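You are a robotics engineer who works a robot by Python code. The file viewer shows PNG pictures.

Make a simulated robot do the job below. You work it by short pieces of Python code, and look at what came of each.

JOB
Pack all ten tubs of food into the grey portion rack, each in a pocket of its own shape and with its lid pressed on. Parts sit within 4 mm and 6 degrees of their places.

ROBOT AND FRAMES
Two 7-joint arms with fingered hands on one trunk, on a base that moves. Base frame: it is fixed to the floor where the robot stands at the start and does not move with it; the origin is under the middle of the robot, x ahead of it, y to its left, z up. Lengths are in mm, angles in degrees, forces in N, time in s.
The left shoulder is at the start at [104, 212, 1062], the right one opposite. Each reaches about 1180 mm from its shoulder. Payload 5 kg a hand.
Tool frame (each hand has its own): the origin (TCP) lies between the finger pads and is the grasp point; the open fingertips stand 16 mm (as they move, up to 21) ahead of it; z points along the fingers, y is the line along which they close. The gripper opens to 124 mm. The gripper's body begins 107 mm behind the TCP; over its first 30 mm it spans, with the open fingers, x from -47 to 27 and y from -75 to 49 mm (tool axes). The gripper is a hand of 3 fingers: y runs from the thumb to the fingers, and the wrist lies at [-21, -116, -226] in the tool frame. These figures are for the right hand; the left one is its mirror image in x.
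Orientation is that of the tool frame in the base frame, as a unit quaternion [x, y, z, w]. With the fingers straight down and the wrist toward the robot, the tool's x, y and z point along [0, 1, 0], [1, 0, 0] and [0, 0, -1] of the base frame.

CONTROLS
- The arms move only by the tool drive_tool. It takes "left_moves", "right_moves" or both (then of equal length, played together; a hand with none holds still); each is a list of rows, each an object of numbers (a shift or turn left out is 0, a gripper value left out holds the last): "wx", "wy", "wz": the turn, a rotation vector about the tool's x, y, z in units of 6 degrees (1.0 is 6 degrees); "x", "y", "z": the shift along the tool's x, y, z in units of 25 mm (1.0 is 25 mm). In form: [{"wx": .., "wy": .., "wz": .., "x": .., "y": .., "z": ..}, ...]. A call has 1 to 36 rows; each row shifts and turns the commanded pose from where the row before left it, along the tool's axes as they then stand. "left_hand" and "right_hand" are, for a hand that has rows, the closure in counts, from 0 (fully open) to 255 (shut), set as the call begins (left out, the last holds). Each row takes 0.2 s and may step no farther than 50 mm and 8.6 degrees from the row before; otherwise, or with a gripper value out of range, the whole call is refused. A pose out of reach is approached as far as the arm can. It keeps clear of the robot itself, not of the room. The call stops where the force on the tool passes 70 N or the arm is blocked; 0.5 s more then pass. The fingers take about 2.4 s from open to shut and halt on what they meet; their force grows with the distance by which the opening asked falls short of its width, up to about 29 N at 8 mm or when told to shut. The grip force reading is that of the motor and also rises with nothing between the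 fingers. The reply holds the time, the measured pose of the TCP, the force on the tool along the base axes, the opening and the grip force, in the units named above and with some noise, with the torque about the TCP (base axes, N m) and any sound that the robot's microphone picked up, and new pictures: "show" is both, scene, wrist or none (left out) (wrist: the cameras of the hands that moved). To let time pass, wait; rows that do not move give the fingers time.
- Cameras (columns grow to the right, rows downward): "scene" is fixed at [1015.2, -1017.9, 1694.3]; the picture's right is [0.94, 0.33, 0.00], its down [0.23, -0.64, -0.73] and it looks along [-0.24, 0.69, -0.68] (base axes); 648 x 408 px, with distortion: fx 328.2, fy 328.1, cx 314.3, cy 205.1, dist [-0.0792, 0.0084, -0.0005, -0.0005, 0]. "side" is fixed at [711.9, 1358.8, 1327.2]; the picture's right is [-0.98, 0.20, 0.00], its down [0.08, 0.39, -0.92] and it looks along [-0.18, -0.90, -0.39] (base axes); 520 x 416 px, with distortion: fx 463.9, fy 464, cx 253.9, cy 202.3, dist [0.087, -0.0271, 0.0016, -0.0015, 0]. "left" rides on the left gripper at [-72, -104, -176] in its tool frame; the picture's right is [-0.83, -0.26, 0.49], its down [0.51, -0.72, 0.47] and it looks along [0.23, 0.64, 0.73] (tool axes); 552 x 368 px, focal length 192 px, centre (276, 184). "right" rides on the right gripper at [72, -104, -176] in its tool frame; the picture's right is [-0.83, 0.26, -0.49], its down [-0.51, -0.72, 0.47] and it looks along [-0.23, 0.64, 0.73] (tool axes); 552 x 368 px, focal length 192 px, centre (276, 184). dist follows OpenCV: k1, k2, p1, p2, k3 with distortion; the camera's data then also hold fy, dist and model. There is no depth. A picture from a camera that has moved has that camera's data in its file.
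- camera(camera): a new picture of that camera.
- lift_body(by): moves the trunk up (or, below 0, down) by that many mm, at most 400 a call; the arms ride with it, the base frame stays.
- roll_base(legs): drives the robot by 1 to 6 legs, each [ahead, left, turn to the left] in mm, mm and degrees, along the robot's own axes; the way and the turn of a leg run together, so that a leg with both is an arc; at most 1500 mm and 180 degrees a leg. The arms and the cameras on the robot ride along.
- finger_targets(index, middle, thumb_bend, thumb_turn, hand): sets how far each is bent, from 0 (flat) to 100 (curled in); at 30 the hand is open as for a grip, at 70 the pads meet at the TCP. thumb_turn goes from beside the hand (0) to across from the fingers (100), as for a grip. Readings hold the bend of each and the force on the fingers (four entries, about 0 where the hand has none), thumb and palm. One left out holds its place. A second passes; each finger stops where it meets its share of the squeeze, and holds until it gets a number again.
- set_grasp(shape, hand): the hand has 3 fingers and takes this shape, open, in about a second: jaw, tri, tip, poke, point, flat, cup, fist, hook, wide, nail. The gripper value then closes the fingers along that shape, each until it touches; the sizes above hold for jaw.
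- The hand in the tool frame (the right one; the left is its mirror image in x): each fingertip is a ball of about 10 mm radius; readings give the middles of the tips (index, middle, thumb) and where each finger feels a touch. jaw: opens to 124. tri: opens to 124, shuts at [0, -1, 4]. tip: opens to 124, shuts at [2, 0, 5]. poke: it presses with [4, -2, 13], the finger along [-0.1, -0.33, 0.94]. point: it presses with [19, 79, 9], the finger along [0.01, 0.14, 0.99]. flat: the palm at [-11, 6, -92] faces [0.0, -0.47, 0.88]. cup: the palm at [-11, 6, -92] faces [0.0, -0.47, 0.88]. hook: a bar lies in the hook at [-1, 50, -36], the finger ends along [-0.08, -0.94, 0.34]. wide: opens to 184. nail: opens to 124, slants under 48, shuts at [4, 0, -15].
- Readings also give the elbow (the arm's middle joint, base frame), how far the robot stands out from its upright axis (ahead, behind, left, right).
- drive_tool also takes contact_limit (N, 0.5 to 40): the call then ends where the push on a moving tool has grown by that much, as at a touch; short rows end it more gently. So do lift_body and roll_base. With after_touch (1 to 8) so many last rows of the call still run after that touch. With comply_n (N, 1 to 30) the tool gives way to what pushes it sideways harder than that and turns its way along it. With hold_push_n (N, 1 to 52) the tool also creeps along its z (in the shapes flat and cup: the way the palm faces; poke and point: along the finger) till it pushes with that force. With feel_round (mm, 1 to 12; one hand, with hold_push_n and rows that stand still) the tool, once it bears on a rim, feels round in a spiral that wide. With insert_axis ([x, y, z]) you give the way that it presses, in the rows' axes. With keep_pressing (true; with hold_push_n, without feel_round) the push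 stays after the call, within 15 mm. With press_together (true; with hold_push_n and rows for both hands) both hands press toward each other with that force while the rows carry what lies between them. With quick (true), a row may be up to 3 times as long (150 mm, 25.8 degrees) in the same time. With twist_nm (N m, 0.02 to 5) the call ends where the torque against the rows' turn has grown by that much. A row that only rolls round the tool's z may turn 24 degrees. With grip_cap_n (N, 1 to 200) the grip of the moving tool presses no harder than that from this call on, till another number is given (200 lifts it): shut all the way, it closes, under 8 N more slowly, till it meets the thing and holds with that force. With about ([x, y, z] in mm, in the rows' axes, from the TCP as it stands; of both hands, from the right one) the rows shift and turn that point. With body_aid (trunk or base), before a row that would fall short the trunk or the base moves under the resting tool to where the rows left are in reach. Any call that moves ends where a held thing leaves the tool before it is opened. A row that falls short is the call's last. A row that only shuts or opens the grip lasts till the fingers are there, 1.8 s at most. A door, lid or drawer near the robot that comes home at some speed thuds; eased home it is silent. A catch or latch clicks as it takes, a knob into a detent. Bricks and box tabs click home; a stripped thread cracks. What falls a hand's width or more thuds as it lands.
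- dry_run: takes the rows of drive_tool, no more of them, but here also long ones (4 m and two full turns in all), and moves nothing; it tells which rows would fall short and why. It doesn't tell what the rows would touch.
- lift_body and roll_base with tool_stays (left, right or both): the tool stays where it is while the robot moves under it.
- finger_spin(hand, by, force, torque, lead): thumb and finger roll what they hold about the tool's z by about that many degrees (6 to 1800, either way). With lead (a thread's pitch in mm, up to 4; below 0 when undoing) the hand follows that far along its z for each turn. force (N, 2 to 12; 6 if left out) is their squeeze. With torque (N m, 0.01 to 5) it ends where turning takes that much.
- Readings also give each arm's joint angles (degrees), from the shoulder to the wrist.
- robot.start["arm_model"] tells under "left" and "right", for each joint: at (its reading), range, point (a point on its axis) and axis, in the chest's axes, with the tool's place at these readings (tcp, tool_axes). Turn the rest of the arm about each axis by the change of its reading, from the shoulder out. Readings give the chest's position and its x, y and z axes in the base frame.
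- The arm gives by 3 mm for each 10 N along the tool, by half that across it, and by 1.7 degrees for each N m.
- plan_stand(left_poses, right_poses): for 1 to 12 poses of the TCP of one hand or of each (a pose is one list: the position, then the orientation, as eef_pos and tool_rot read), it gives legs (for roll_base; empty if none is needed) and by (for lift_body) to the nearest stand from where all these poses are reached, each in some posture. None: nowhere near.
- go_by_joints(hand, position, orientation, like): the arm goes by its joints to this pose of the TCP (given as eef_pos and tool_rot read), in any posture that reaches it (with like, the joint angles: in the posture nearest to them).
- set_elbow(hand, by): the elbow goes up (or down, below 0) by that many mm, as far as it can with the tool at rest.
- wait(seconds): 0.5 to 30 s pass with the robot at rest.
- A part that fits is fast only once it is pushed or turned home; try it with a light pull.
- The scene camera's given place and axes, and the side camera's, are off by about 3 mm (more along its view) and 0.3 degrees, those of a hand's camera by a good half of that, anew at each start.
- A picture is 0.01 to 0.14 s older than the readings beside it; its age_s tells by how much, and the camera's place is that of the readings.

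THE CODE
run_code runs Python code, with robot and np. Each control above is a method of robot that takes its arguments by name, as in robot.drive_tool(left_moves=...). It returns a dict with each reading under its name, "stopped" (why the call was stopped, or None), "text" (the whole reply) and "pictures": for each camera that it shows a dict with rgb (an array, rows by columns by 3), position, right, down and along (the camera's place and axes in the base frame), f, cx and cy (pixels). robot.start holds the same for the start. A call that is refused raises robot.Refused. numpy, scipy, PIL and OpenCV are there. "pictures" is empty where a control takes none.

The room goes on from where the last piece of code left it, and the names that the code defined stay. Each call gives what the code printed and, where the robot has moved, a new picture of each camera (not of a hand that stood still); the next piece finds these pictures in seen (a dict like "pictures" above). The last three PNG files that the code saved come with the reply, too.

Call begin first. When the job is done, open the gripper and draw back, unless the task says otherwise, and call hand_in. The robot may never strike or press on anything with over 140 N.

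Request:
begin()

```text
The code runs in /workdir/runs/start0.
clock: 0.0
left_eef_pos: [658.0, 35.7, 1184.5]
left_tool_rot: [0.707, 0.707, 0.0, 0.0]
left_contact_force: [0.5, -0.2, 0.0]
left_torque: [0.02, -0.01, 0.0]
left_grip_width: 123.5
left_grip_force: 0.0
left_shape: jaw
left_bend: [30.0, 30.0, 30.0, 97.0]
left_finger forces: [0.0, 0.1, 0.0, 0.0, 0.0, 0.0]
left_fingertips: [[-9.1, 71.1, 3.9], [15.4, 70.8, 5.0], [-0.1, -71.5, 2.4]]
left_joint angles: [140.7, 31.2, -58.8, 111.1, 76.5, -113.6, 71.5]
left_elbow: [513.9, 433.2, 1179.1]
right_eef_pos: [611.6, -478.6, 1179.3]
right_tool_rot: [0.708, 0.707, 0.0, 0.0]
right_contact_force: [-0.5, 1.1, -0.4]
right_torque: [-0.02, 0.01, -0.01]
right_grip_width: 123.7
right_grip_force: 0.1
right_shape: jaw
right_bend: [30.0, 30.0, 30.0, 97.0]
right_finger forces: [0.0, 0.1, 0.0, 0.0, 0.1, 0.0]
right_fingertips: [[9.0, 71.4, 4.2], [-15.4, 71.8, 4.8], [-0.7, -72.4, 2.4]]
right_joint angles: [44.5, 109.9, 22.2, 108.7, 103.7, -76.0, 25.9]
right_elbow: [114.3, -657.8, 1240.6]
trunk travel left (down, up): [-250.0, 313.0]
robot x, y, heading: [0.6, -2.7, -0.2]
stands out: [753.0, 300.0, 523.0, 747.0]
chest position: [89.0, -0.3, 1074.5]
chest axes: [[0.7945, 0.0, -0.6072], [0.0, 1.0, 0.0], [0.6072, 0.0, 0.7945]]
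at 0 s; pictures: scene, right, left, side
```

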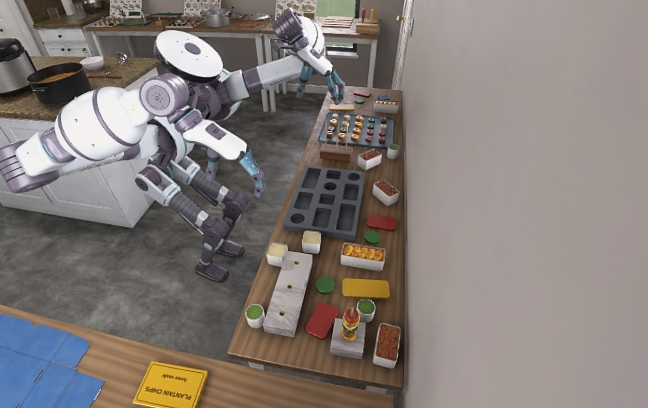

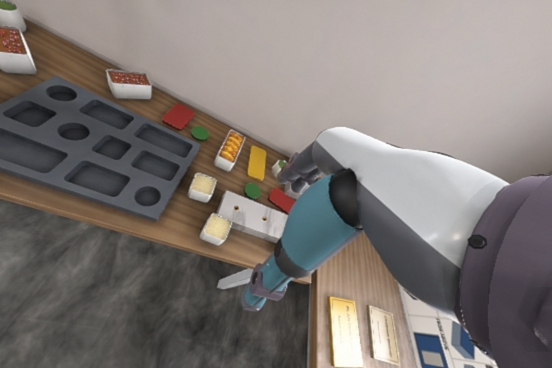

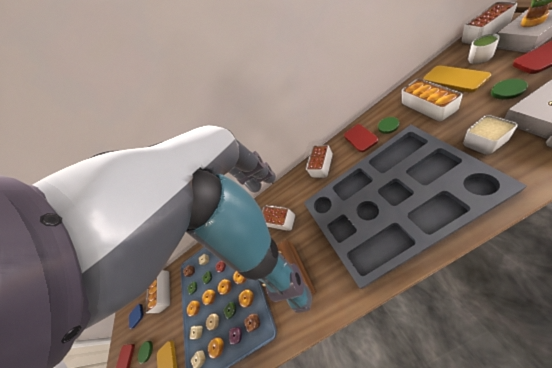

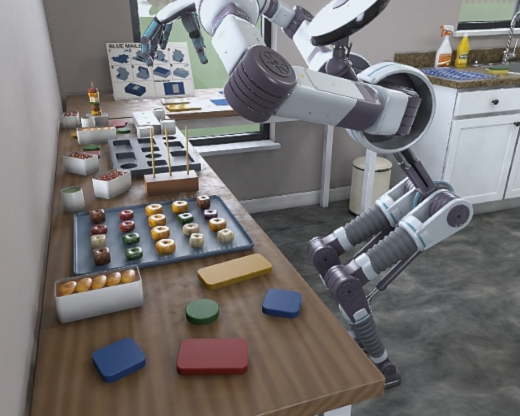

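```python
import cv2, time, os, json
from PIL import Image
from scipy.spatial.transform import Rotation as R
np.set_printoptions(precision=2, suppress=True, linewidth=160)
S=robot.start
print(S.keys())
for k,p in S['pictures'].items():
    print(k,{a:(b if a!='rgb' else b.shape) for a,b in p.items()})
print(S['arm_model'])
def up(p,name,box=None,s=3):
    im=p['rgb'] if isinstance(p,dict) else p
    if box: im=im[box[1]:box[3],box[0]:box[2]]
    im=cv2.resize(np.ascontiguousarray(im),None,fx=s,fy=s,interpolation=cv2.INTER_CUBIC)
    Image.fromarray(im).save(name)
up(S['pictures']['scene'],'a.png',(220,70,420,400),5)
up(S['pictures']['side'],'b.png',(20,80,400,416),4)
up(S['pictures']['left'],'c.png',None,3)
```

```text
dict_keys(['stopped', 'text', 'clock', 'left_eef_pos', 'left_tool_rot', 'left_contact_force', 'left_torque', 'left_grip_width', 'left_grip_force', 'left_shape', 'left_bend', 'left_finger forces', 'left_fingertips', 'left_joint angles', 'left_elbow', 'right_eef_pos', 'right_tool_rot', 'right_contact_force', 'right_torque', 'right_grip_width', 'right_grip_force', 'right_shape', 'right_bend', 'right_finger forces', 'right_fingertips', 'right_joint angles', 'right_elbow', 'trunk travel left (down, up)', 'robot x, y, heading', 'stands out', 'chest position', 'chest axes', 'pictures', 'arm_model'])
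scene {'position': array([ 1015.2, -1017.9,  1694.3]), 'right': array([0.94, 0.33, 0.  ]), 'down': array([ 0.23, -0.64, -0.73]), 'along': array([-0.24,  0.69, -0.68]), 'f': 328.2, 'cx': 314.3, 'cy': 205.1, 'fy': 328.1, 'dist': array([-0.08,  0.01, -0.  , -0.  ,  0.  ]), 'model': 'radial', 'age_s': 0.023, 'rgb': (408, 648, 3)}
right {'position': array([ 508.3, -406.8, 1354.6]), 'right': array([ 0.26, -0.83,  0.49]), 'down': array([-0.72, -0.51, -0.47]), 'along': array([ 0.64, -0.23, -0.73]), 'f': 191.5, 'cx': 276.0, 'cy': 184.0, 'age_s': 0.042, 'rgb': (368, 552, 3)}
left {'position': array([ 553.8,  -36.4, 1360.3]), 'right': array([-0.26, -0.83, -0.49]), 'down': array([-0.72,  0.51, -0.47]), 'along': array([ 0.64,  0.23, -0.73]), 'f': 191.5, 'cx': 276.0, 'cy': 184.0, 'age_s': 0.032, 'rgb': (368, 552, 3)}
side {'position': array([ 711.9, 1358.8, 1327.2]), 'right': array([-0.98,  0.2 ,  0.  ]), 'down': array([ 0.08,  0.39, -0.92]), 'along': array([-0.18, -0.9 , -0.39]), 'f': 463.9, 'cx': 253.9, 'cy': 202.3, 'fy': 464.0, 'dist': array([ 0.09, -0.03,  0.  , -0.  ,  0.  ]), 'model': 'radial', 'age_s': 0.019, 'rgb': (416, 520, 3)}
{'left': {'at': [140.73, 31.24, -58.82, 111.08, 76.53, -113.56, 71.46], 'range': [[-66.0, 170.0], [-23.0, 147.0], [-147.0, 147.0], [2.0, 144.0], [-164.0, 164.0], [-115.0, 115.0], [-172.0, 172.0]], 'point': [[20.0, 127.9, 0.0], [20.0, 211.7, 0.0], [97.7, 286.2, 95.0], [274.6, 433.6, 340.8], [247.8, 318.7, 426.5], [155.8, 57.7, 543.1], [208.8, 57.7, 528.3]], 'axis': [[0.0, -1.0, 0.0], [-0.7742, 0.0, 0.6329], [-0.5411, -0.5187, -0.6619], [0.8323, -0.4426, -0.3336], [0.3065, 0.8691, -0.3883], [-0.2552, -0.3179, -0.9131], [-0.9631, 0.0, 0.2692]], 'slides': [False, False, False, False, False, False, False], 'tcp': [384.7, 36.4, 434.2], 'tool_axes': [[0.0, 1.0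, 0.0], [0.7946, 0.0, 0.6071], [0.6071, 0.0001, -0.7946]]}, 'right': {'at': [44.46, 109.95, 22.19, 108.7, 103.75, -76.03, 25.85], 'range': [[-66.0, 170.0], [-23.0, 147.0], [-147.0, 147.0], [2.0, 144.0], [-164.0, 164.0], [-115.0, 115.0], [-172.0, 172.0]], 'point': [[20.0, -128.0, 0.0], [20.0, -211.7, 0.0], [-14.3, -346.6, 34.9], [-79.5, -656.8, 148.9], [-16.9, -627.5, 277.2], [123.3, -500.4, 510.3], [176.3, -500.3, 495.6]], 'axis': [[0.0, -1.0, 0.0], [-0.7137, 0.0, -0.7005], [-0.239, -0.94, 0.2435], [-0.8792, 0.3159, 0.3567], [0.467, 0.4233, 0.7763], [0.1174, -0.8999, 0.4201], [0.9632, 0.0002, -0.2687]], 'slides': [False, False, False, False, False, False, False], 'tcp': [352.3, -479.0, 401.6], 'tool_axes': [[-0.0003, 1.0, -0.0001], [0.7943, 0.0003, 0.6076], [0.6076, 0.0001, -0.7943]]}}
at 0 s; pictures: a.png, b.png, c.png
```

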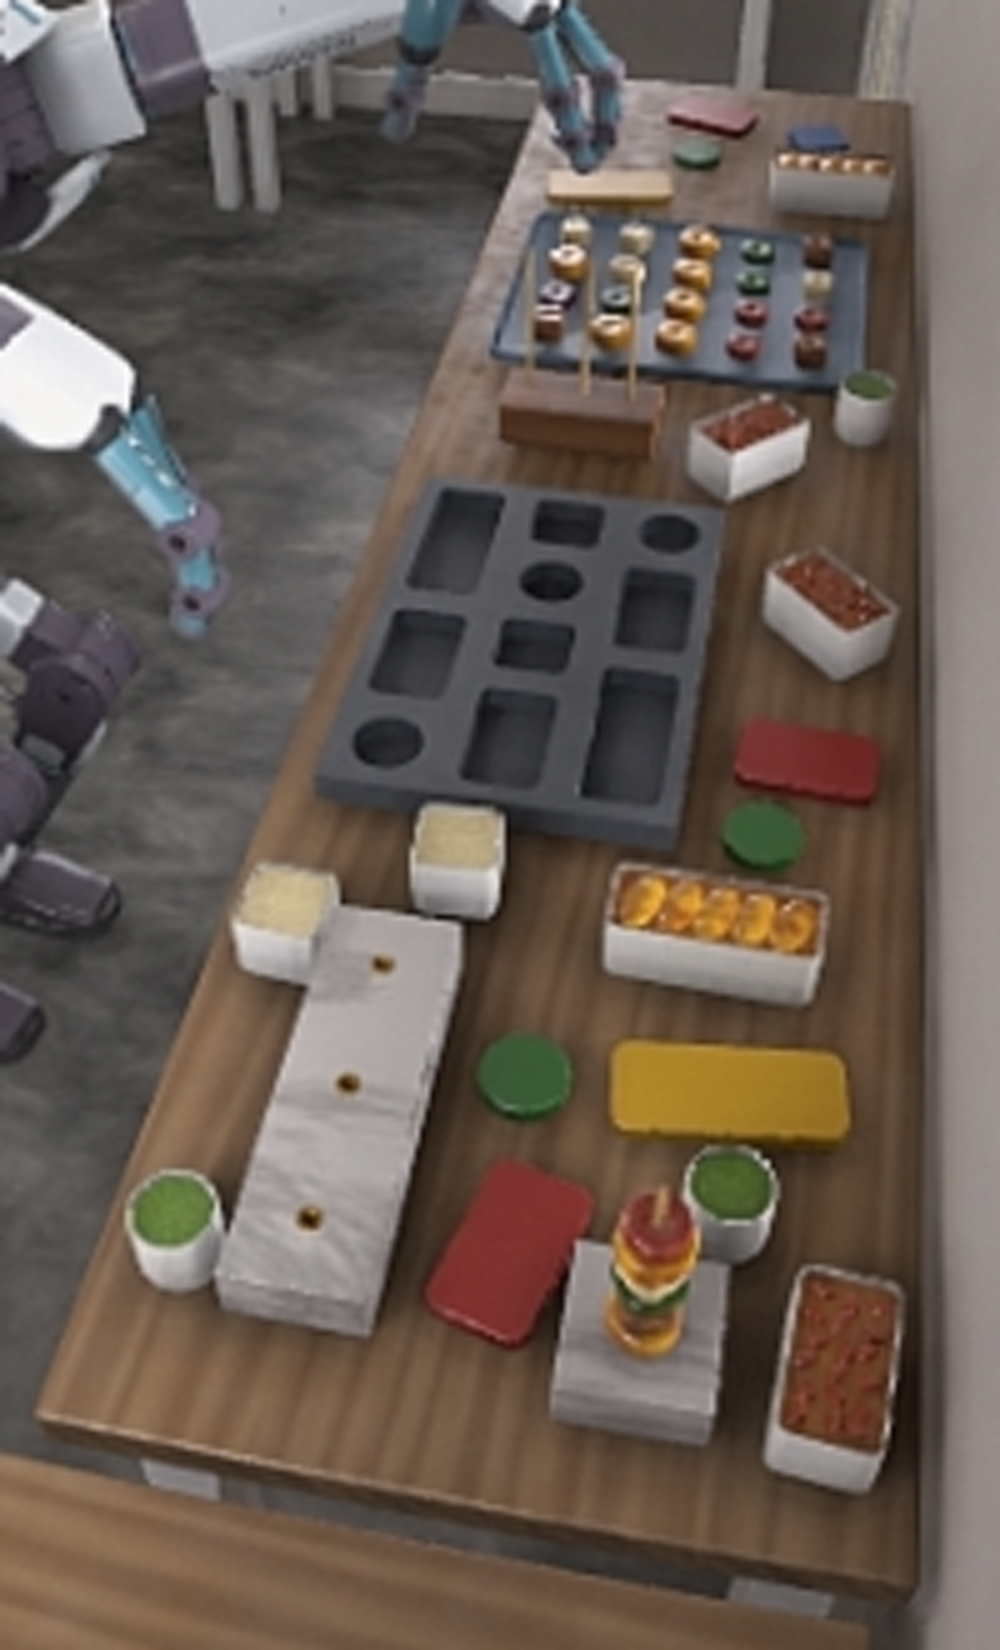

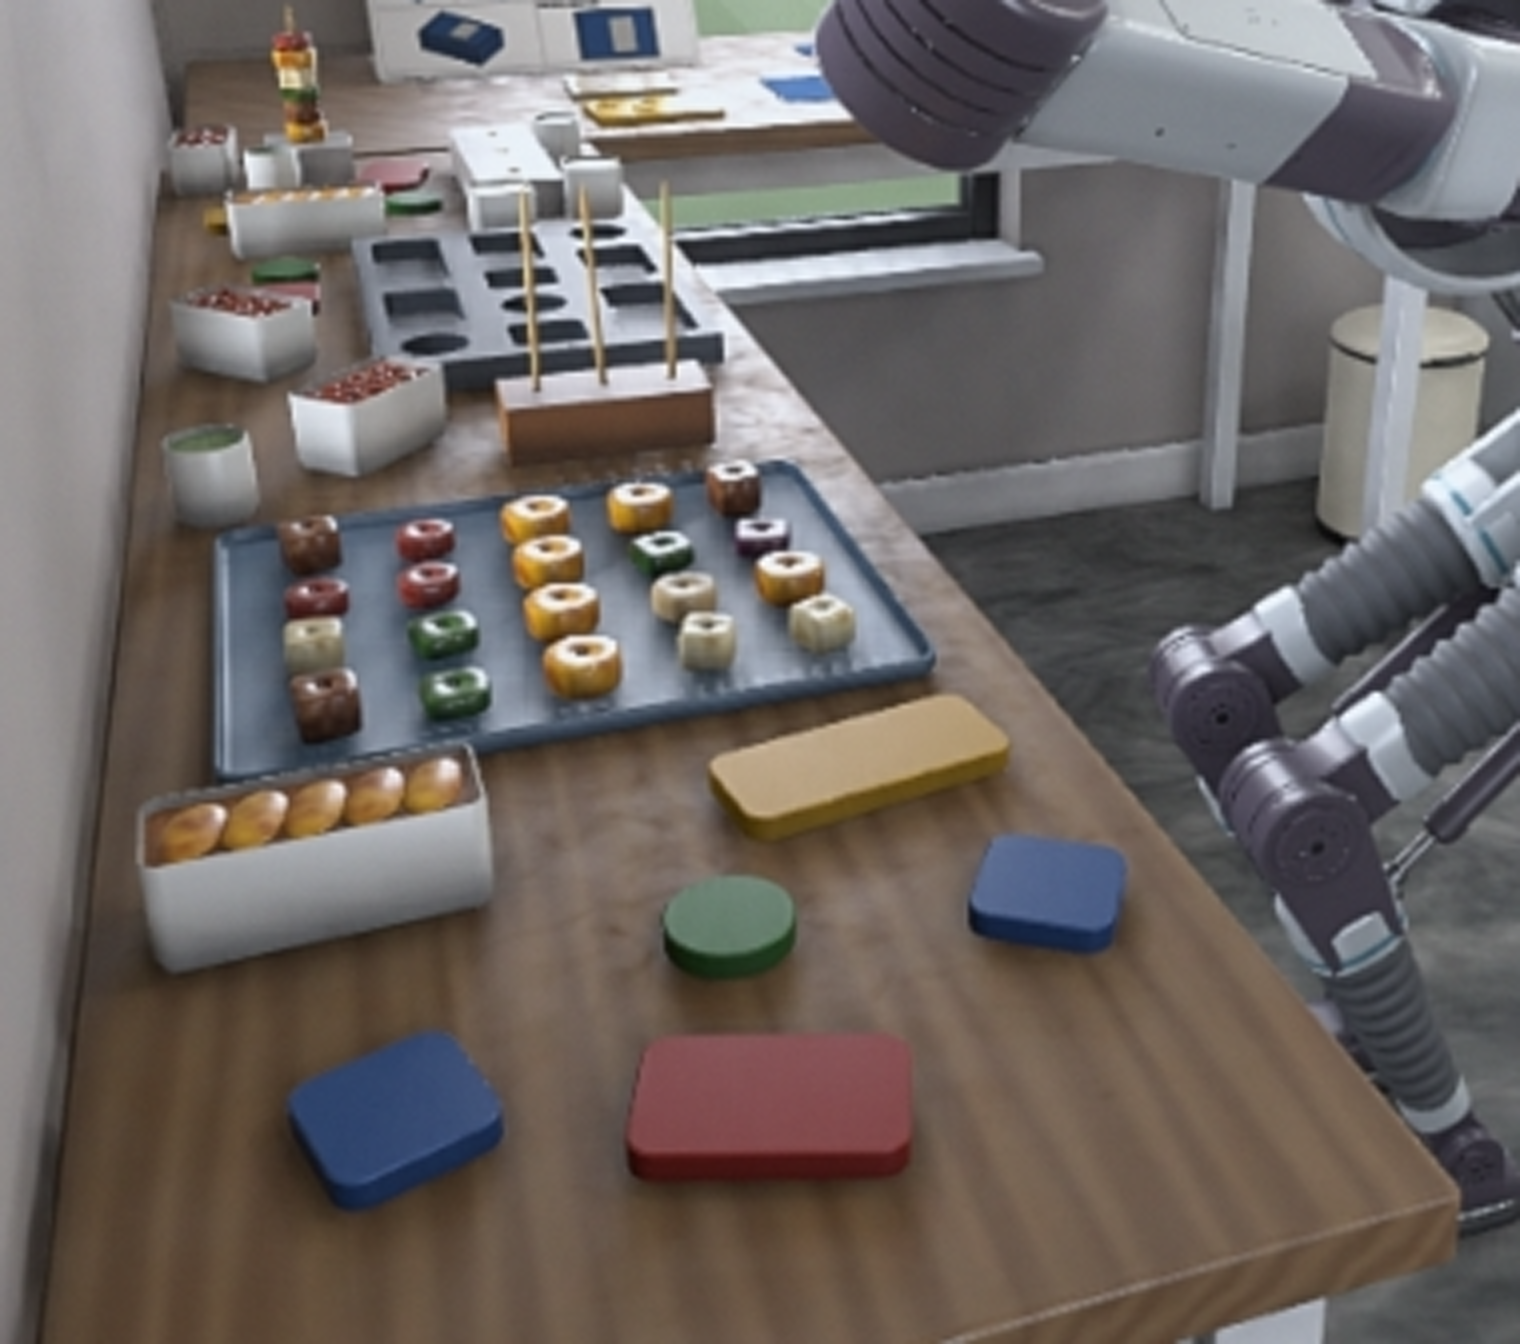

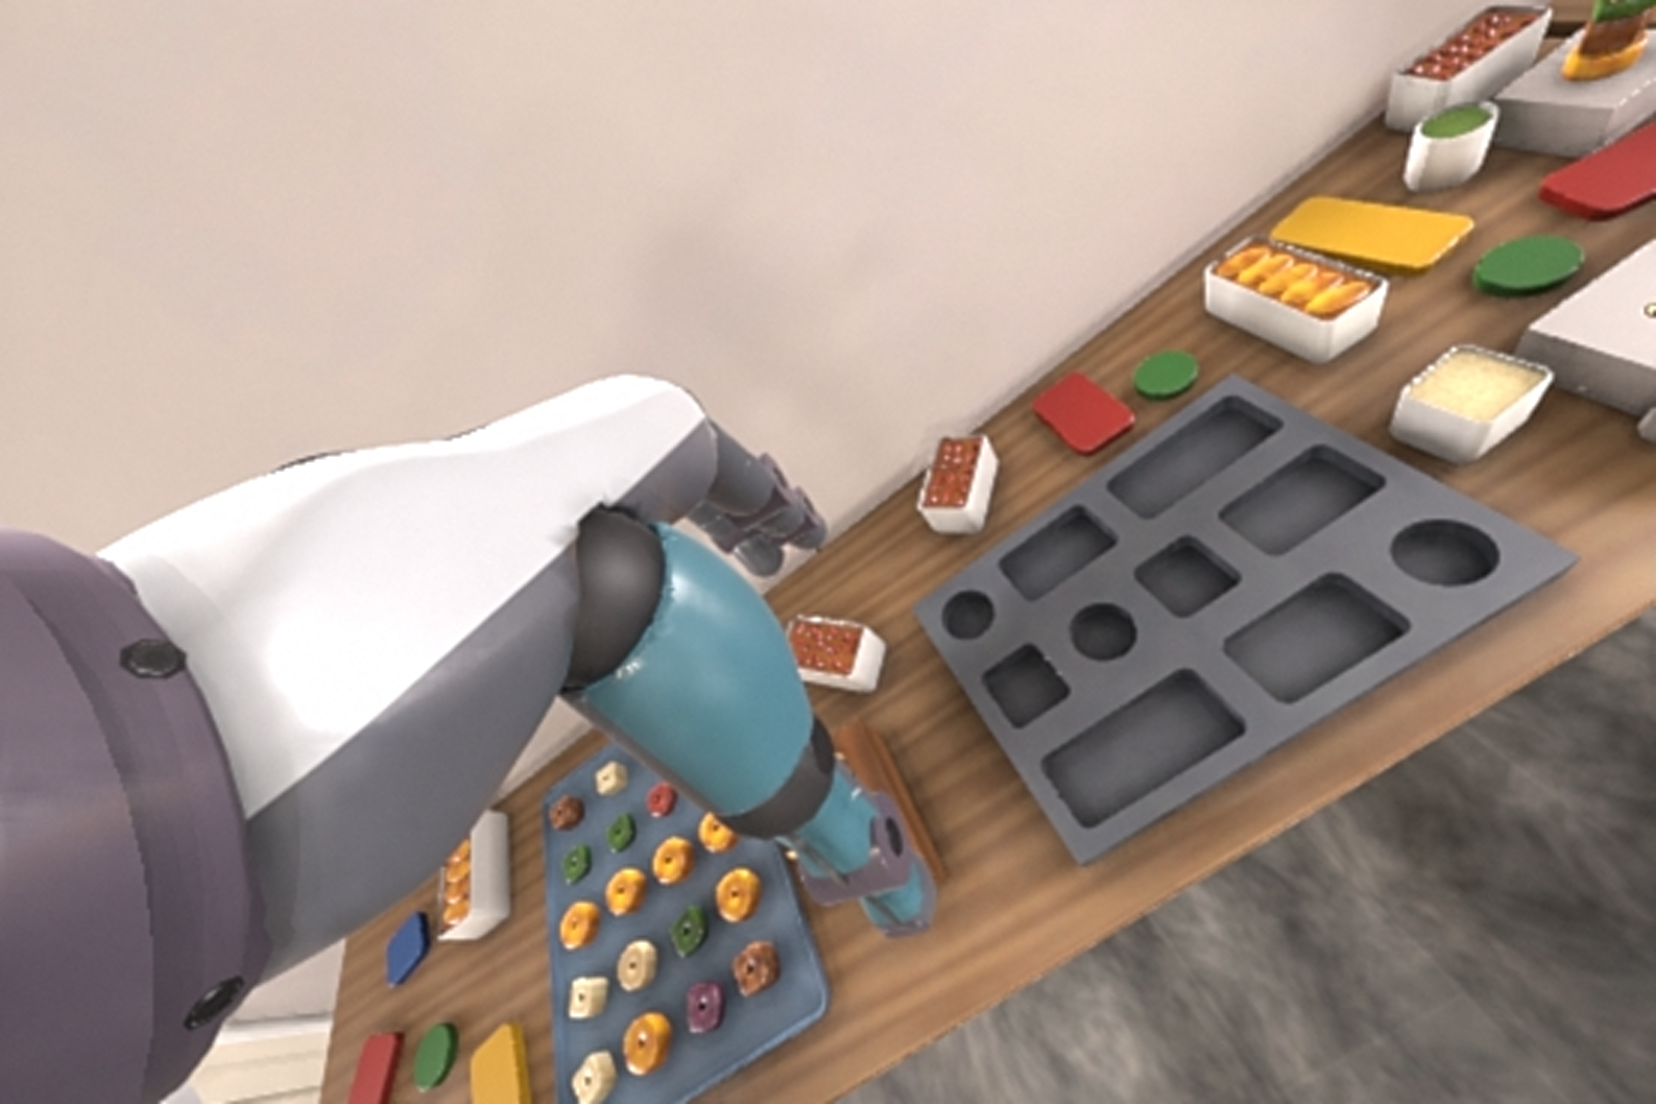

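```python
def Kd(p):
    K=np.array([[p['f'],0,p['cx']],[0,p.get('fy',p['f']),p['cy']],[0,0,1.]])
    d=np.array(p['dist'],float) if 'dist' in p else np.zeros(5)
    return K,d
def Rc(p):
    M=np.array([p['right'],p['down'],p['along']],float)
    u,s,vt=np.linalg.svd(M); return u@vt
def proj(p,X):
    X=np.atleast_2d(np.asarray(X,float)); K,d=Kd(p)
    c=(X-p['position'])@Rc(p).T
    x=c[:,0]/c[:,2]; y=c[:,1]/c[:,2]; r2=x*x+y*y
    k=1+d[0]*r2+d[1]*r2*r2+d[4]*r2**3
    xd=x*k+2*d[2]*x*y+d[3]*(r2+2*x*x); yd=y*k+d[2]*(r2+2*y*y)+2*d[3]*x*y
    return np.c_[K[0,0]*xd+K[0,2],K[1,1]*yd+K[1,2]]
def ray(p,uv):
    K,d=Kd(p); uv=np.asarray(uv,float).reshape(-1,1,2)
    n=cv2.undistortPointsIter(uv,K,d,None,None,(3,50,1e-9)).reshape(-1,2) if hasattr(cv2,'undistortPointsIter') else cv2.undistortPoints(uv,K,d).reshape(-1,2)
    v=np.c_[n,np.ones(len(n))]@Rc(p)
    return v/np.linalg.norm(v,axis=1)[:,None]
def onz(p,uv,z):
    v=ray(p,uv); t=(z-p['position'][2])/v[:,2]
    return (p['position']+v*t[:,None]).squeeze()
def tri(obs):
    A=np.zeros((3,3));b=np.zeros(3)
    for p,uv in obs:
        v=ray(p,uv)[0]; M=np.eye(3)-np.outer(v,v); A+=M;b+=M@p['position']
    X=np.linalg.solve(A,b)
    return X,[np.round(proj(p,X)[0]-uv,1) for p,uv in obs]
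P0=S['pictures']
np.set_printoptions(precision=5); print(P0['scene']['right'],P0['scene']['dist'],P0['left']['right'],S['left_tool_rot']); np.set_printoptions(precision=2)
sc=lambda u,v:np.array([220+u/5,70+v/5]); sd=lambda u,v:np.array([20+u/4,80+v/4]); lf=lambda u,v:np.array([u/3,v/3])
print(tri([(P0['scene'],sc(318,772)),(P0['left'],lf(1578,560))]))
print(tri([(P0['scene'],sc(679,826)),(P0['left'],lf(1234,373)),(P0['side'],sd(352,238))]))
print(tri([(P0['scene'],sc(726,508)),(P0['left'],lf(914,608))]))
print(tri([(P0['scene'],sc(433,478)),(P0['left'],lf(1083,864)),(P0['side'],sd(724,334))]))
print('green lid',tri([(P0['scene'],sc(764,833)),(P0['left'],lf(1166,372))]))
print('green lid',tri([(P0['scene'],sc(696,152)),(P0['left'],lf(434,1056)),(P0['side'],sd(730,915))]))
print('table corner',tri([(P0['scene'],sc(560,80)),(P0['side'],sd(1458,1192))]))
```

```text
[0.9427 0.3335 0.    ] [-0.0792  0.0084 -0.0005 -0.0005  0.    ] [-0.2608 -0.8298 -0.4933] [0.707, 0.707, 0.0, 0.0]
(array([ 656.4 , -325.17,  885.64]), [array([-0.8,  0. ]), array([-2.2, -0.6])])
(array([ 900.22, -294.18,  887.35]), [array([-1.1,  0.3]), array([-0.8,  0.4]), array([-0.8, -0.4])])
(array([852.7 ,  53.04, 888.05]), [array([-0.6,  0.4]), array([-0.9, -0.5])])
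(array([608.76,  20.75, 882.57]), [array([-1.1,  0. ]), array([-1.2, -0.5]), array([-0.9,  0.2])])
green lid (array([ 955.1 , -267.41,  872.62]), [array([-0.5,  0.2]), array([-0.7, -0.3])])
green lid (array([669.32, 725.33, 869.45]), [array([-0. ,  0.3]), array([-0.6, -0.1]), array([ 0.4, -0.2])])
table corner (array([446.43, 910.09, 854.55]), [array([-0.7, -0.5]), array([-3.5,  2.3])])
at 0 s; pictures: none, as the robot has not moved
```

```python
def ortho(p,z,xr,yr,s=1.0,grid=50,interp=cv2.INTER_CUBIC):
    # picture: up = +x, left = +y ; s px per mm
    xs=np.arange(xr[1],xr[0],-1/s); ys=np.arange(yr[1],yr[0],-1/s)
    Y,X=np.meshgrid(ys,xs)
    Q=np.c_[X.ravel(),Y.ravel(),np.full(X.size,z)]
    uv=proj(p,Q); dep=(Q-p['position'])@p['along']; uv[dep<10]=-100
    im=cv2.remap(p['rgb'],uv[:,0].reshape(X.shape).astype('f4'),uv[:,1].reshape(X.shape).astype('f4'),interp)
    if grid:
        ov=im.copy()
        for x in range(int(np.ceil(xr[0]/grid))*grid,int(xr[1]),grid):
            v=int(round((xr[1]-x)*s)); cv2.line(ov,(0,v),(im.shape[1],v),(0,255,255),1)
        for y in range(int(np.ceil(yr[0]/grid))*grid,int(yr[1]),grid):
            u=int(round((yr[1]-y)*s)); cv2.line(ov,(u,0),(u,im.shape[0]),(0,255,255),1)
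        im=cv2.addWeighted(im,0.7,ov,0.3,0)
        for x in range(int(np.ceil(xr[0]/grid))*grid,int(xr[1]),grid):
            cv2.putText(im,str(x),(2,int((xr[1]-x)*s)-2),0,0.45,(255,255,0),1)
        for y in range(int(np.ceil(yr[0]/grid))*grid,int(yr[1]),grid):
            cv2.putText(im,str(y),(int((yr[1]-y)*s)+2,12),0,0.45,(255,255,0),1)
    return im
def sv(im,n): Image.fromarray(np.ascontiguousarray(im)).save(n)
sv(ortho(P0['scene'],868,(450,1200),(-850,250),1.6),'a.png')
sv(ortho(P0['side'],868,(350,1100),(0,1050),1.6),'b.png')
sv(ortho(P0['right'],868,(450,1200),(-850,250),1.6),'c.png')
```

```text
at 0 s; pictures: a.png, b.png, c.png
```

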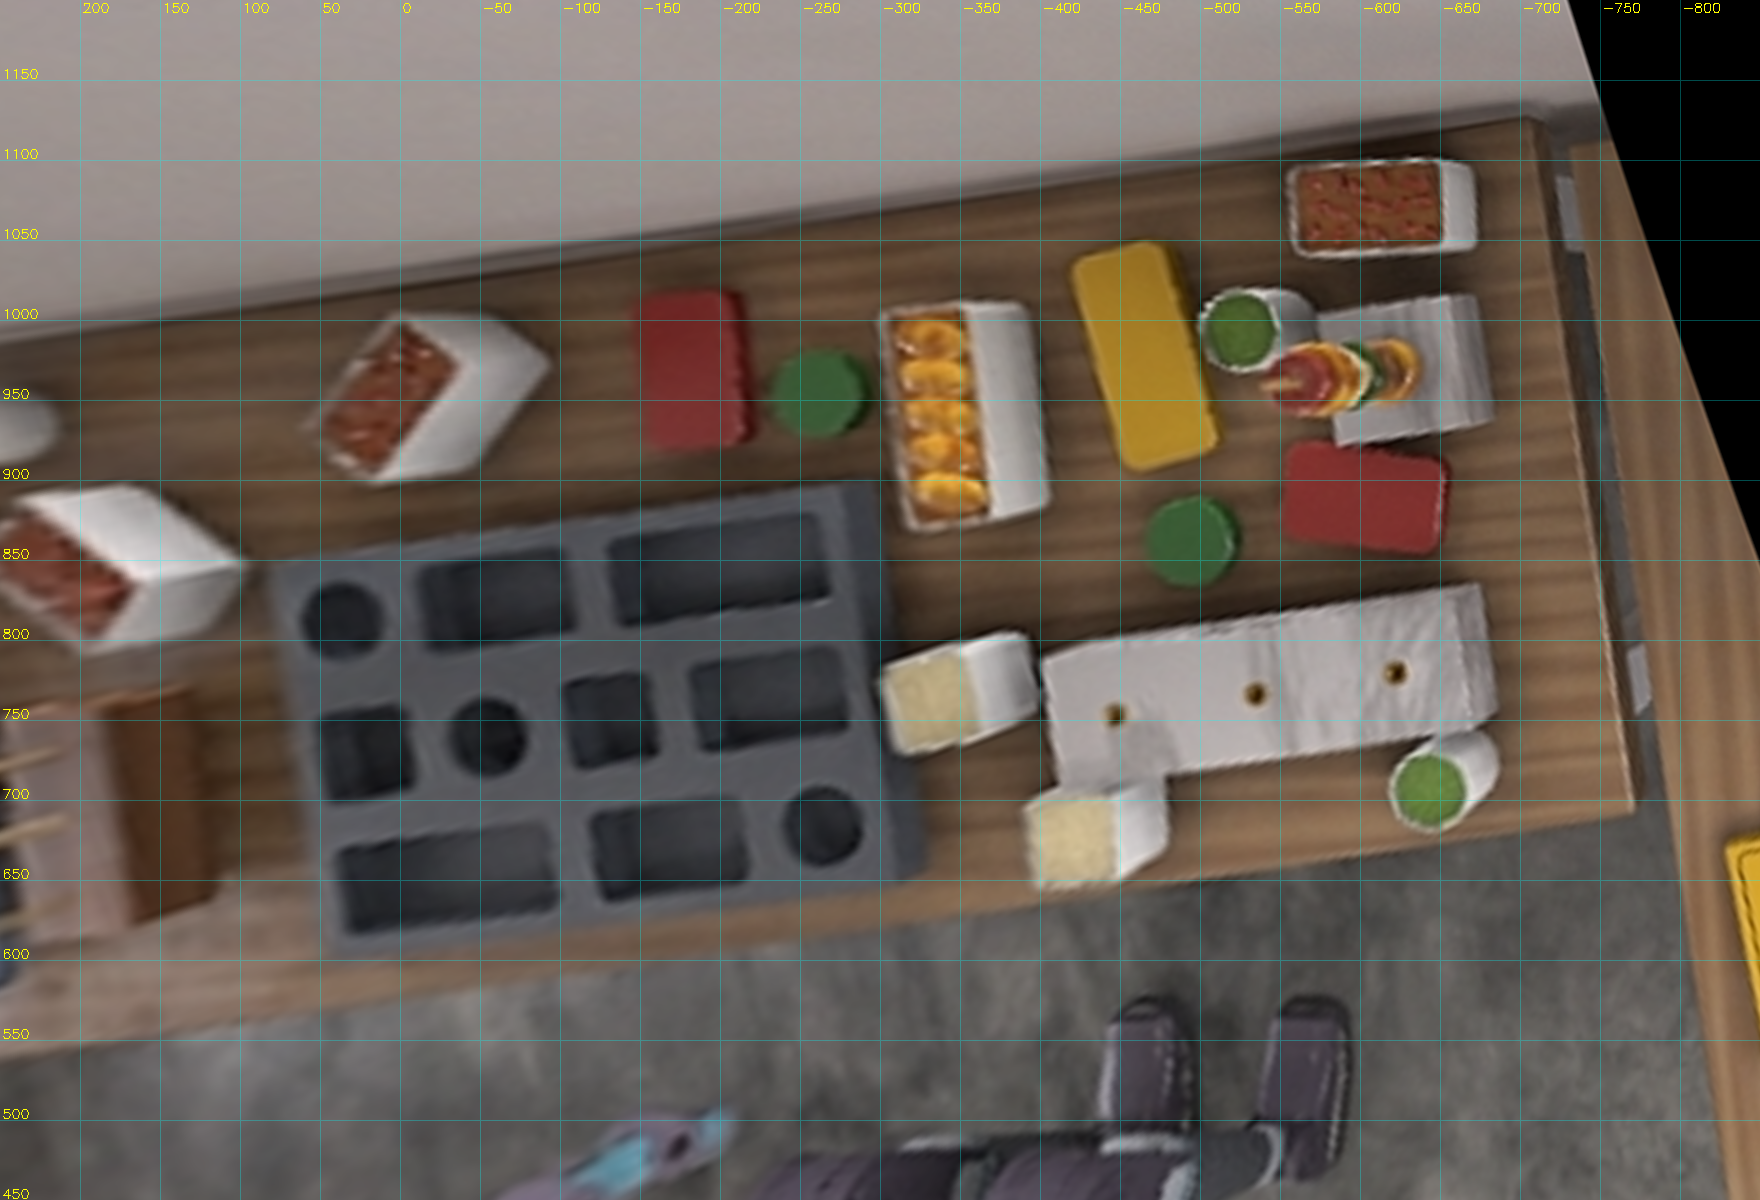

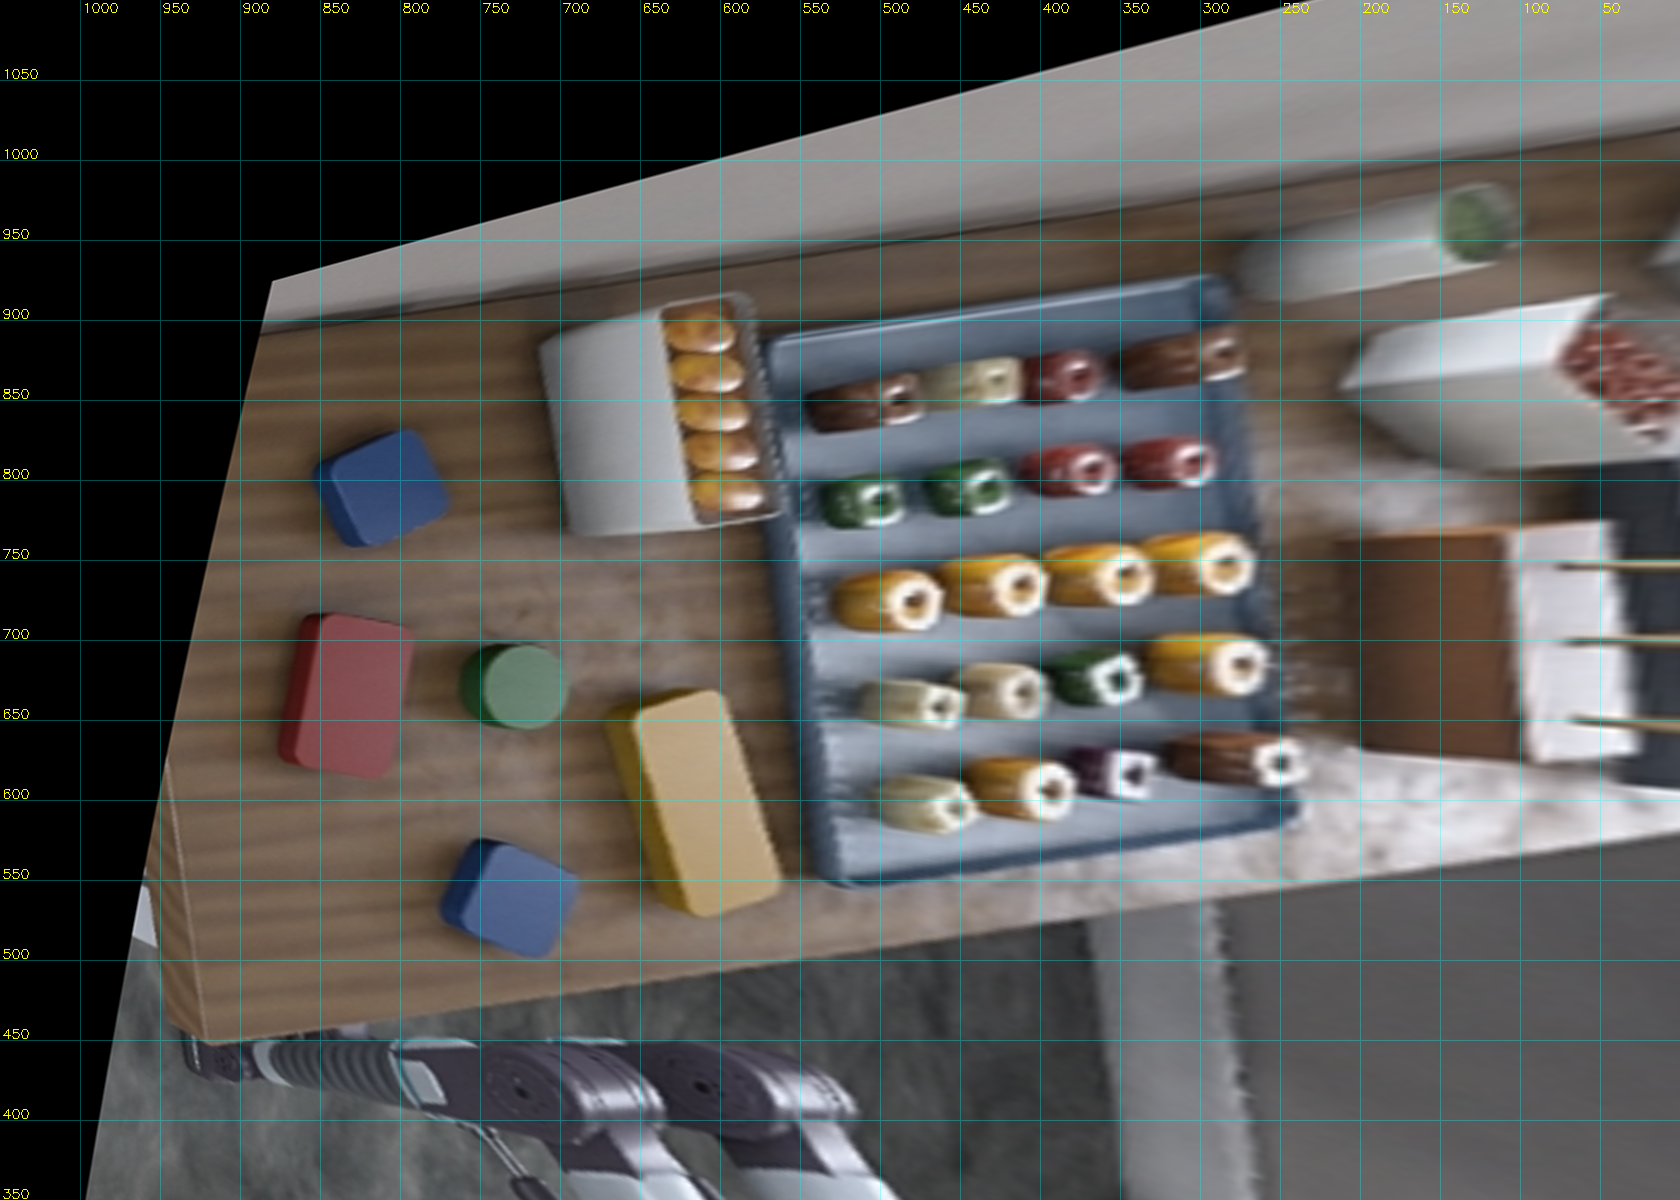

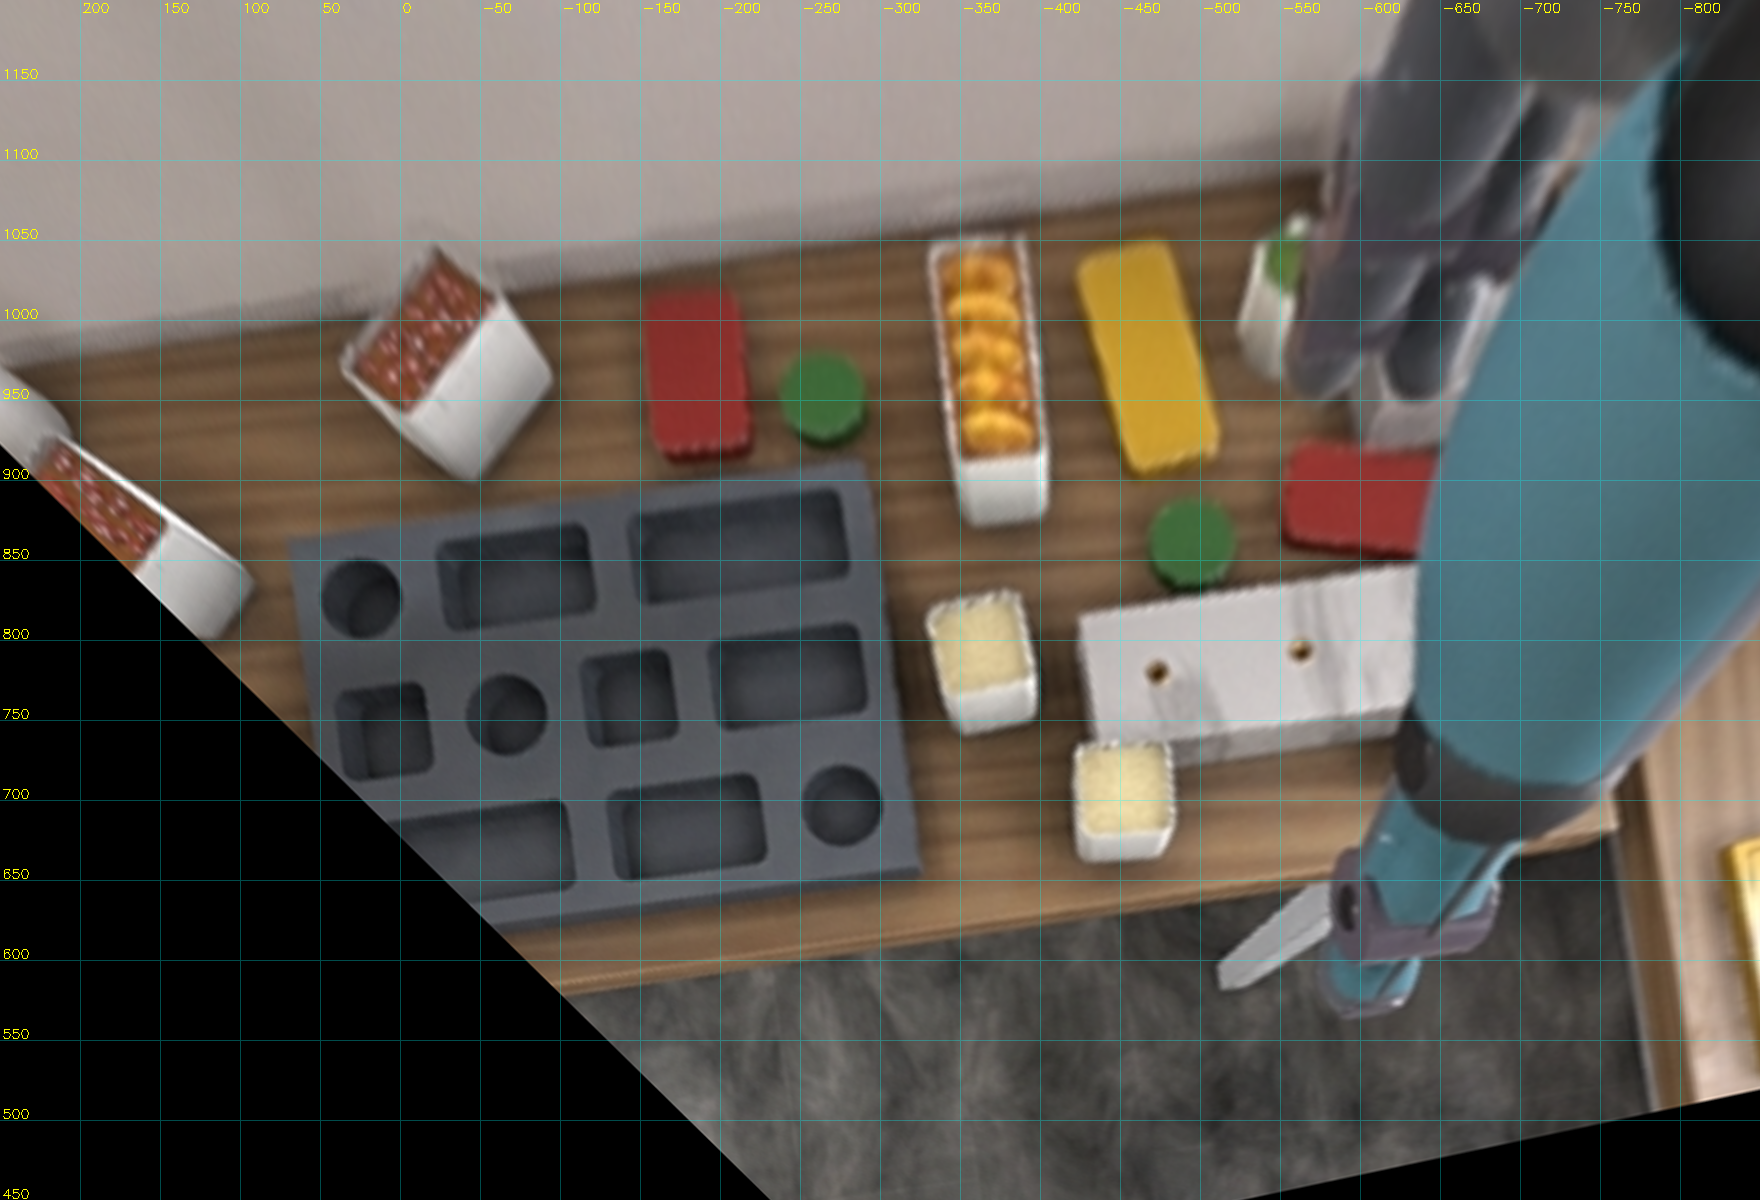

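```python
TH=7.8
RT=R.from_euler('z',TH,degrees=True).as_matrix()   # table->base
def b2t(p): return RT.T@np.asarray(p,float)
def t2b(p): return RT@np.asarray(p,float)
def picT(p):
    q=dict(p)
    for k in ('position','right','down','along'): q[k]=RT.T@np.asarray(p[k],float)
    return q
R0=np.array([[0,1,0],[1,0,0],[0,0,-1.]]).T
def ori(yaw=0,pitch=0,roll=0):
    # yaw about vertical; pitch about tool x ; roll about tool y (deg)
    return R.from_euler('z',yaw,degrees=True).as_matrix()@R0@R.from_euler('x',pitch,degrees=True).as_matrix()@R.from_euler('y',roll,degrees=True).as_matrix()
ST=dict(S)
def upd(r):
    for k,v in r.items():
        if k!='pictures': ST[k]=v
    return r
def pose(h): return b2t(ST[h+'_eef_pos']), RT.T@R.from_quat(ST[h+'_tool_rot']).as_matrix()
def ypr(Rm):
    M=R0.T@Rm  # = Rz(-yaw) Rx(p) Ry(r)
    a=R.from_matrix(M).as_euler('ZXY',degrees=True); return np.array([-a[0],a[1],a[2]])
def mkrows(p0,R0_,p1,R1_,step=40,astep=7,n=None):
    p0=np.asarray(p0,float);p1=np.asarray(p1,float)
    rv=R.from_matrix(R0_.T@R1_).as_rotvec()
    if n is None: n=max(1,int(np.ceil(np.linalg.norm(p1-p0)/step)),int(np.ceil(np.degrees(np.linalg.norm(rv))/astep)))
    rows=[];Rk=R0_.copy();dR=R.from_rotvec(rv/n).as_matrix()
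    for i in range(n):
        d=Rk.T@(p1-p0)/n/25; w=np.degrees(rv/n)/6
        rows.append(dict(x=float(d[0]),y=float(d[1]),z=float(d[2]),wx=float(w[0]),wy=float(w[1]),wz=float(w[2])))
        Rk=Rk@dR
    return rows
def dry(h,wps,step=100,astep=20):
    p,Rm=pose(h);rows=[]
    for q,Q in wps:
        rows+=mkrows(p,Rm,q,Q,step,astep);p,Rm=np.array(q,float),Q
    r=robot.dry_run(**{h+'_moves':rows}); return r
PT={k:picT(v) for k,v in P0.items()}
for h in ('left','right'): print(pose(h)[0],ypr(pose(h)[1]))
for n,p in dict(rA=(722,-665),rB=(995,-550),rC=(935,245),sA=(775,-365),sB=(690,-448),mA=(960,-42),mB=(855,150),mC=(1070,-625),lA=(945,-367),lB=(830,680)).items(): print(n,b2t([*p,0]))
r=dry('right',[((730,-250,1050),ori(0))]);print(r.keys());print(r['text'])
r=dry('right',[((730,-250,1050),ori(90)),((730,-250,900),ori(90))]);print(r['text'])
r=dry('right',[((950,-700,1050),ori(0)),((950,-700,900),ori(0))]);print(r['text'])
```

```text
[ 656.76  -53.93 1184.5 ] [-7.8  0.   0. ]
[ 540.99 -557.18 1179.3 ] [-7.88  0.    0.  ]
rA [ 625.07 -756.83    0.  ]
rB [ 911.15 -679.95    0.  ]
rC [959.6  115.84   0.  ]
sA [ 718.29 -466.8     0.  ]
sB [ 622.82 -537.5     0.  ]
mA [ 945.42 -171.9     0.  ]
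mB [867.45  32.58   0.  ]
mC [ 975.28 -764.43    0.  ]
lA [ 886.45 -491.86    0.  ]
lB [914.61 561.06   0.  ]
dict_keys(['stopped', 'text', 'every row is in reach', 'right fingertips at the last pose, as now bent (base frame)', 'pictures'])
every row is in reach
right fingertips at the last pose, as now bent (base frame): [[827.0, -130.0, 1046.0], [831.0, -155.0, 1045.0], [686.0, -159.0, 1048.0]]
every row is in reach
right fingertips at the last pose, as now bent (base frame): [[739.0, -80.0, 895.0], [763.0, -75.0, 894.0], [767.0, -220.0, 897.0]]
right hand would fall short: row 5, 6 (row 5: joint 2 at its end (1 is at the shoulder); short by 17.0 mm and 0.0 degrees; another posture of the arm reaches the last pose; with body_aid the robot looks for a place from which the rows are in reach)
right fingertips at the last pose, as now bent (base frame): [[1106.0, -545.0, 896.0], [1111.0, -570.0, 895.0], [966.0, -574.0, 898.0]]
at 0 s; pictures: scene, side
```

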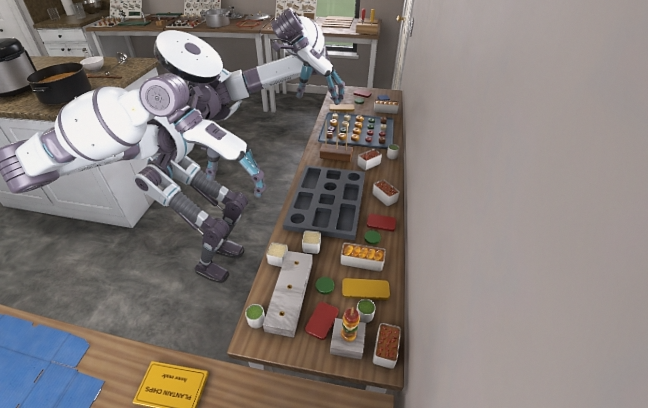

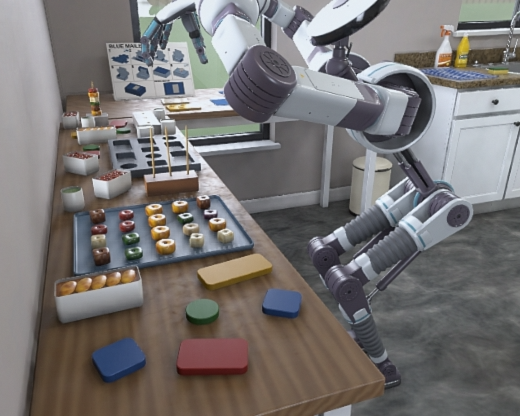

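```python
LOG=[]
def drive(h,rows,hand=None,show=None,**kw):
    a={h+'_moves':rows}
    if hand is not None: a[h+'_hand']=int(hand)
    if show: a['show']=show
    a.update(kw)
    r=upd(robot.drive_tool(**a)); LOG.append(r['text'])
    return r
def stat(h,tag=''):
    p,Rm=pose(h)
    print(tag,h,'p',np.round(p,1),'ypr',np.round(ypr(Rm),1),'F',np.round(b2t(ST[h+'_contact_force']),1),'w',ST[h+'_grip_width'],'gf',ST[h+'_grip_force'],'stop',ST['stopped'])
def go(h,p,Rm=None,step=40,astep=7,fix=0,quiet=False,**kw):
    p0,R0_=pose(h)
    if Rm is None: Rm=R0_
    rows=mkrows(p0,R0_,p,Rm,step,astep)
    assert len(rows)<=36
    r=drive(h,rows,**kw)
    for i in range(fix):
        if r['stopped']: break
        p0,R0_=pose(h)
        if np.linalg.norm(p0-p)<0.6 and np.degrees(R.from_matrix(R0_.T@Rm).magnitude())<0.3: break
        r=drive(h,mkrows(p0,R0_,p,Rm,step,astep))
    if not quiet: stat(h)
    return r
PICS=[]
def snap(cam,tag=''):
    r=upd(robot.camera(camera=cam)); p=picT(r['pictures'][cam]); p['cam']=cam;p['tag']=tag;p['id']=len(PICS)
    if cam in('left','right'): p['tool']=pose(cam)
    PICS.append(p); return p
r=go('left',(620,250,1220),ori(0));print(r['text'])
r=go('right',(680,-330,1080),ori(0));print(r['text'])
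p=snap('right','rack');up(p,'a.png')
```

```text
left p [ 618.8  249.6 1218.9] ypr [-0.1  0.  -0.2] F [-0.3 -0.1 -0.9] w 124.1 gf 0.1 stop None
clock: 2.2
left_eef_pos: [579.2, 331.3, 1218.9]
left_tool_rot: [0.658, 0.753, -0.001, 0.001]
left_contact_force: [-0.3, -0.1, -0.9]
left_torque: [0.02, 0.01, -0.04]
left_grip_width: 124.1
left_grip_force: 0.1
left_shape: jaw
left_bend: [30.0, 30.0, 30.0, 97.0]
left_finger forces: [0.0, 0.0, 0.0, 0.1, 0.0, 0.0]
left_fingertips: [[-9.1, 71.1, 3.9], [15.9, 72.5, 5.2], [-0.1, -71.5, 2.4]]
left_joint angles: [151.2, 66.6, -61.7, 117.4, 89.8, -110.2, 55.3]
left_elbow: [298.6, 638.0, 1162.0]
right_eef_pos: [613.0, -481.3, 1177.9]
right_tool_rot: [0.708, 0.707, 0.0, 0.0]
right_contact_force: [-0.2, -0.2, 0.2]
right_torque: [0.01, 0.02, 0.0]
right_grip_width: 123.9
right_grip_force: 0.1
right_shape: jaw
right_bend: [30.0, 30.0, 30.0, 97.0]
right_finger forces: [0.0, 0.1, 0.0, 0.0, 0.0, 0.1]
right_fingertips: [[9.0, 71.4, 4.2], [-15.4, 71.8, 4.8], [-0.7, -72.4, 2.4]]
right_joint angles: [44.6, 110.1, 22.4, 108.5, 104.0, -76.2, 25.8]
right_elbow: [114.6, -658.3, 1240.9]
left joints allow a turn about the tool's z of: [130.0, -20.0]
trunk travel left (down, up): [-250.0, 313.0]
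robot x, y, heading: [0.6, -2.7, -0.2]
stands out: [708.0, 300.0, 727.0, 747.0]
chest position: [90.0, -0.2, 1071.3]
chest axes: [[0.7927, 0.0002, -0.6096], [0.0001, 1.0, 0.0005], [0.6096, -0.0005, 0.7927]]
 right p [ 678.2 -326.  1081.7] ypr [0.1 0.1 0.2] F [-0.3  0.5  0. ] w 124.0 gf 0.1 stop None
clock: 4.9
left_eef_pos: [578.3, 332.3, 1218.4]
left_tool_rot: [0.658, 0.753, -0.001, 0.001]
left_contact_force: [-0.2, 0.1, 0.1]
left_torque: [0.0, -0.02, -0.03]
left_grip_width: 124.1
left_grip_force: 0.1
left_shape: jaw
left_bend: [30.0, 30.0, 30.0, 97.0]
left_finger forces: [0.0, 0.0, 0.0, 0.1, 0.1, 0.1]
left_fingertips: [[-9.1, 71.1, 3.9], [15.9, 72.5, 5.2], [-0.1, -71.5, 2.4]]
left_joint angles: [151.2, 66.6, -61.7, 117.4, 89.8, -110.3, 55.3]
left_elbow: [298.6, 638.0, 1162.0]
right_eef_pos: [716.2, -230.9, 1081.7]
right_tool_rot: [0.657, 0.754, 0.001, -0.002]
right_contact_force: [-0.4, 0.4, 0.0]
right_torque: [0.0, 0.02, 0.0]
right_grip_width: 124.0
right_grip_force: 0.1
right_shape: jaw
right_bend: [30.0, 30.0, 30.0, 97.0]
right_finger forces: [0.0, 0.0, 0.0, 0.0, 0.1, 0.0]
right_fingertips: [[9.0, 71.4, 4.2], [-15.4, 71.8, 4.8], [-0.7, -72.4, 2.4]]
right_joint angles: [16.4, 134.6, 33.9, 114.3, 103.7, -49.0, 45.9]
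right_elbow: [257.9, -537.4, 1375.1]
right joints allow a turn about the tool's z of: [100.0, -160.0]
trunk travel left (down, up): [-250.0, 313.0]
robot x, y, heading: [0.6, -2.7, -0.2]
stands out: [814.0, 300.0, 728.0, 635.0]
chest position: [89.9, 0.4, 1070.3]
chest axes: [[0.793, 0.0001, -0.6092], [0.0, 1.0, 0.0001], [0.6092, -0.0001, 0.793]]
at 5 s; pictures: scene, right, left, side, a.png
```

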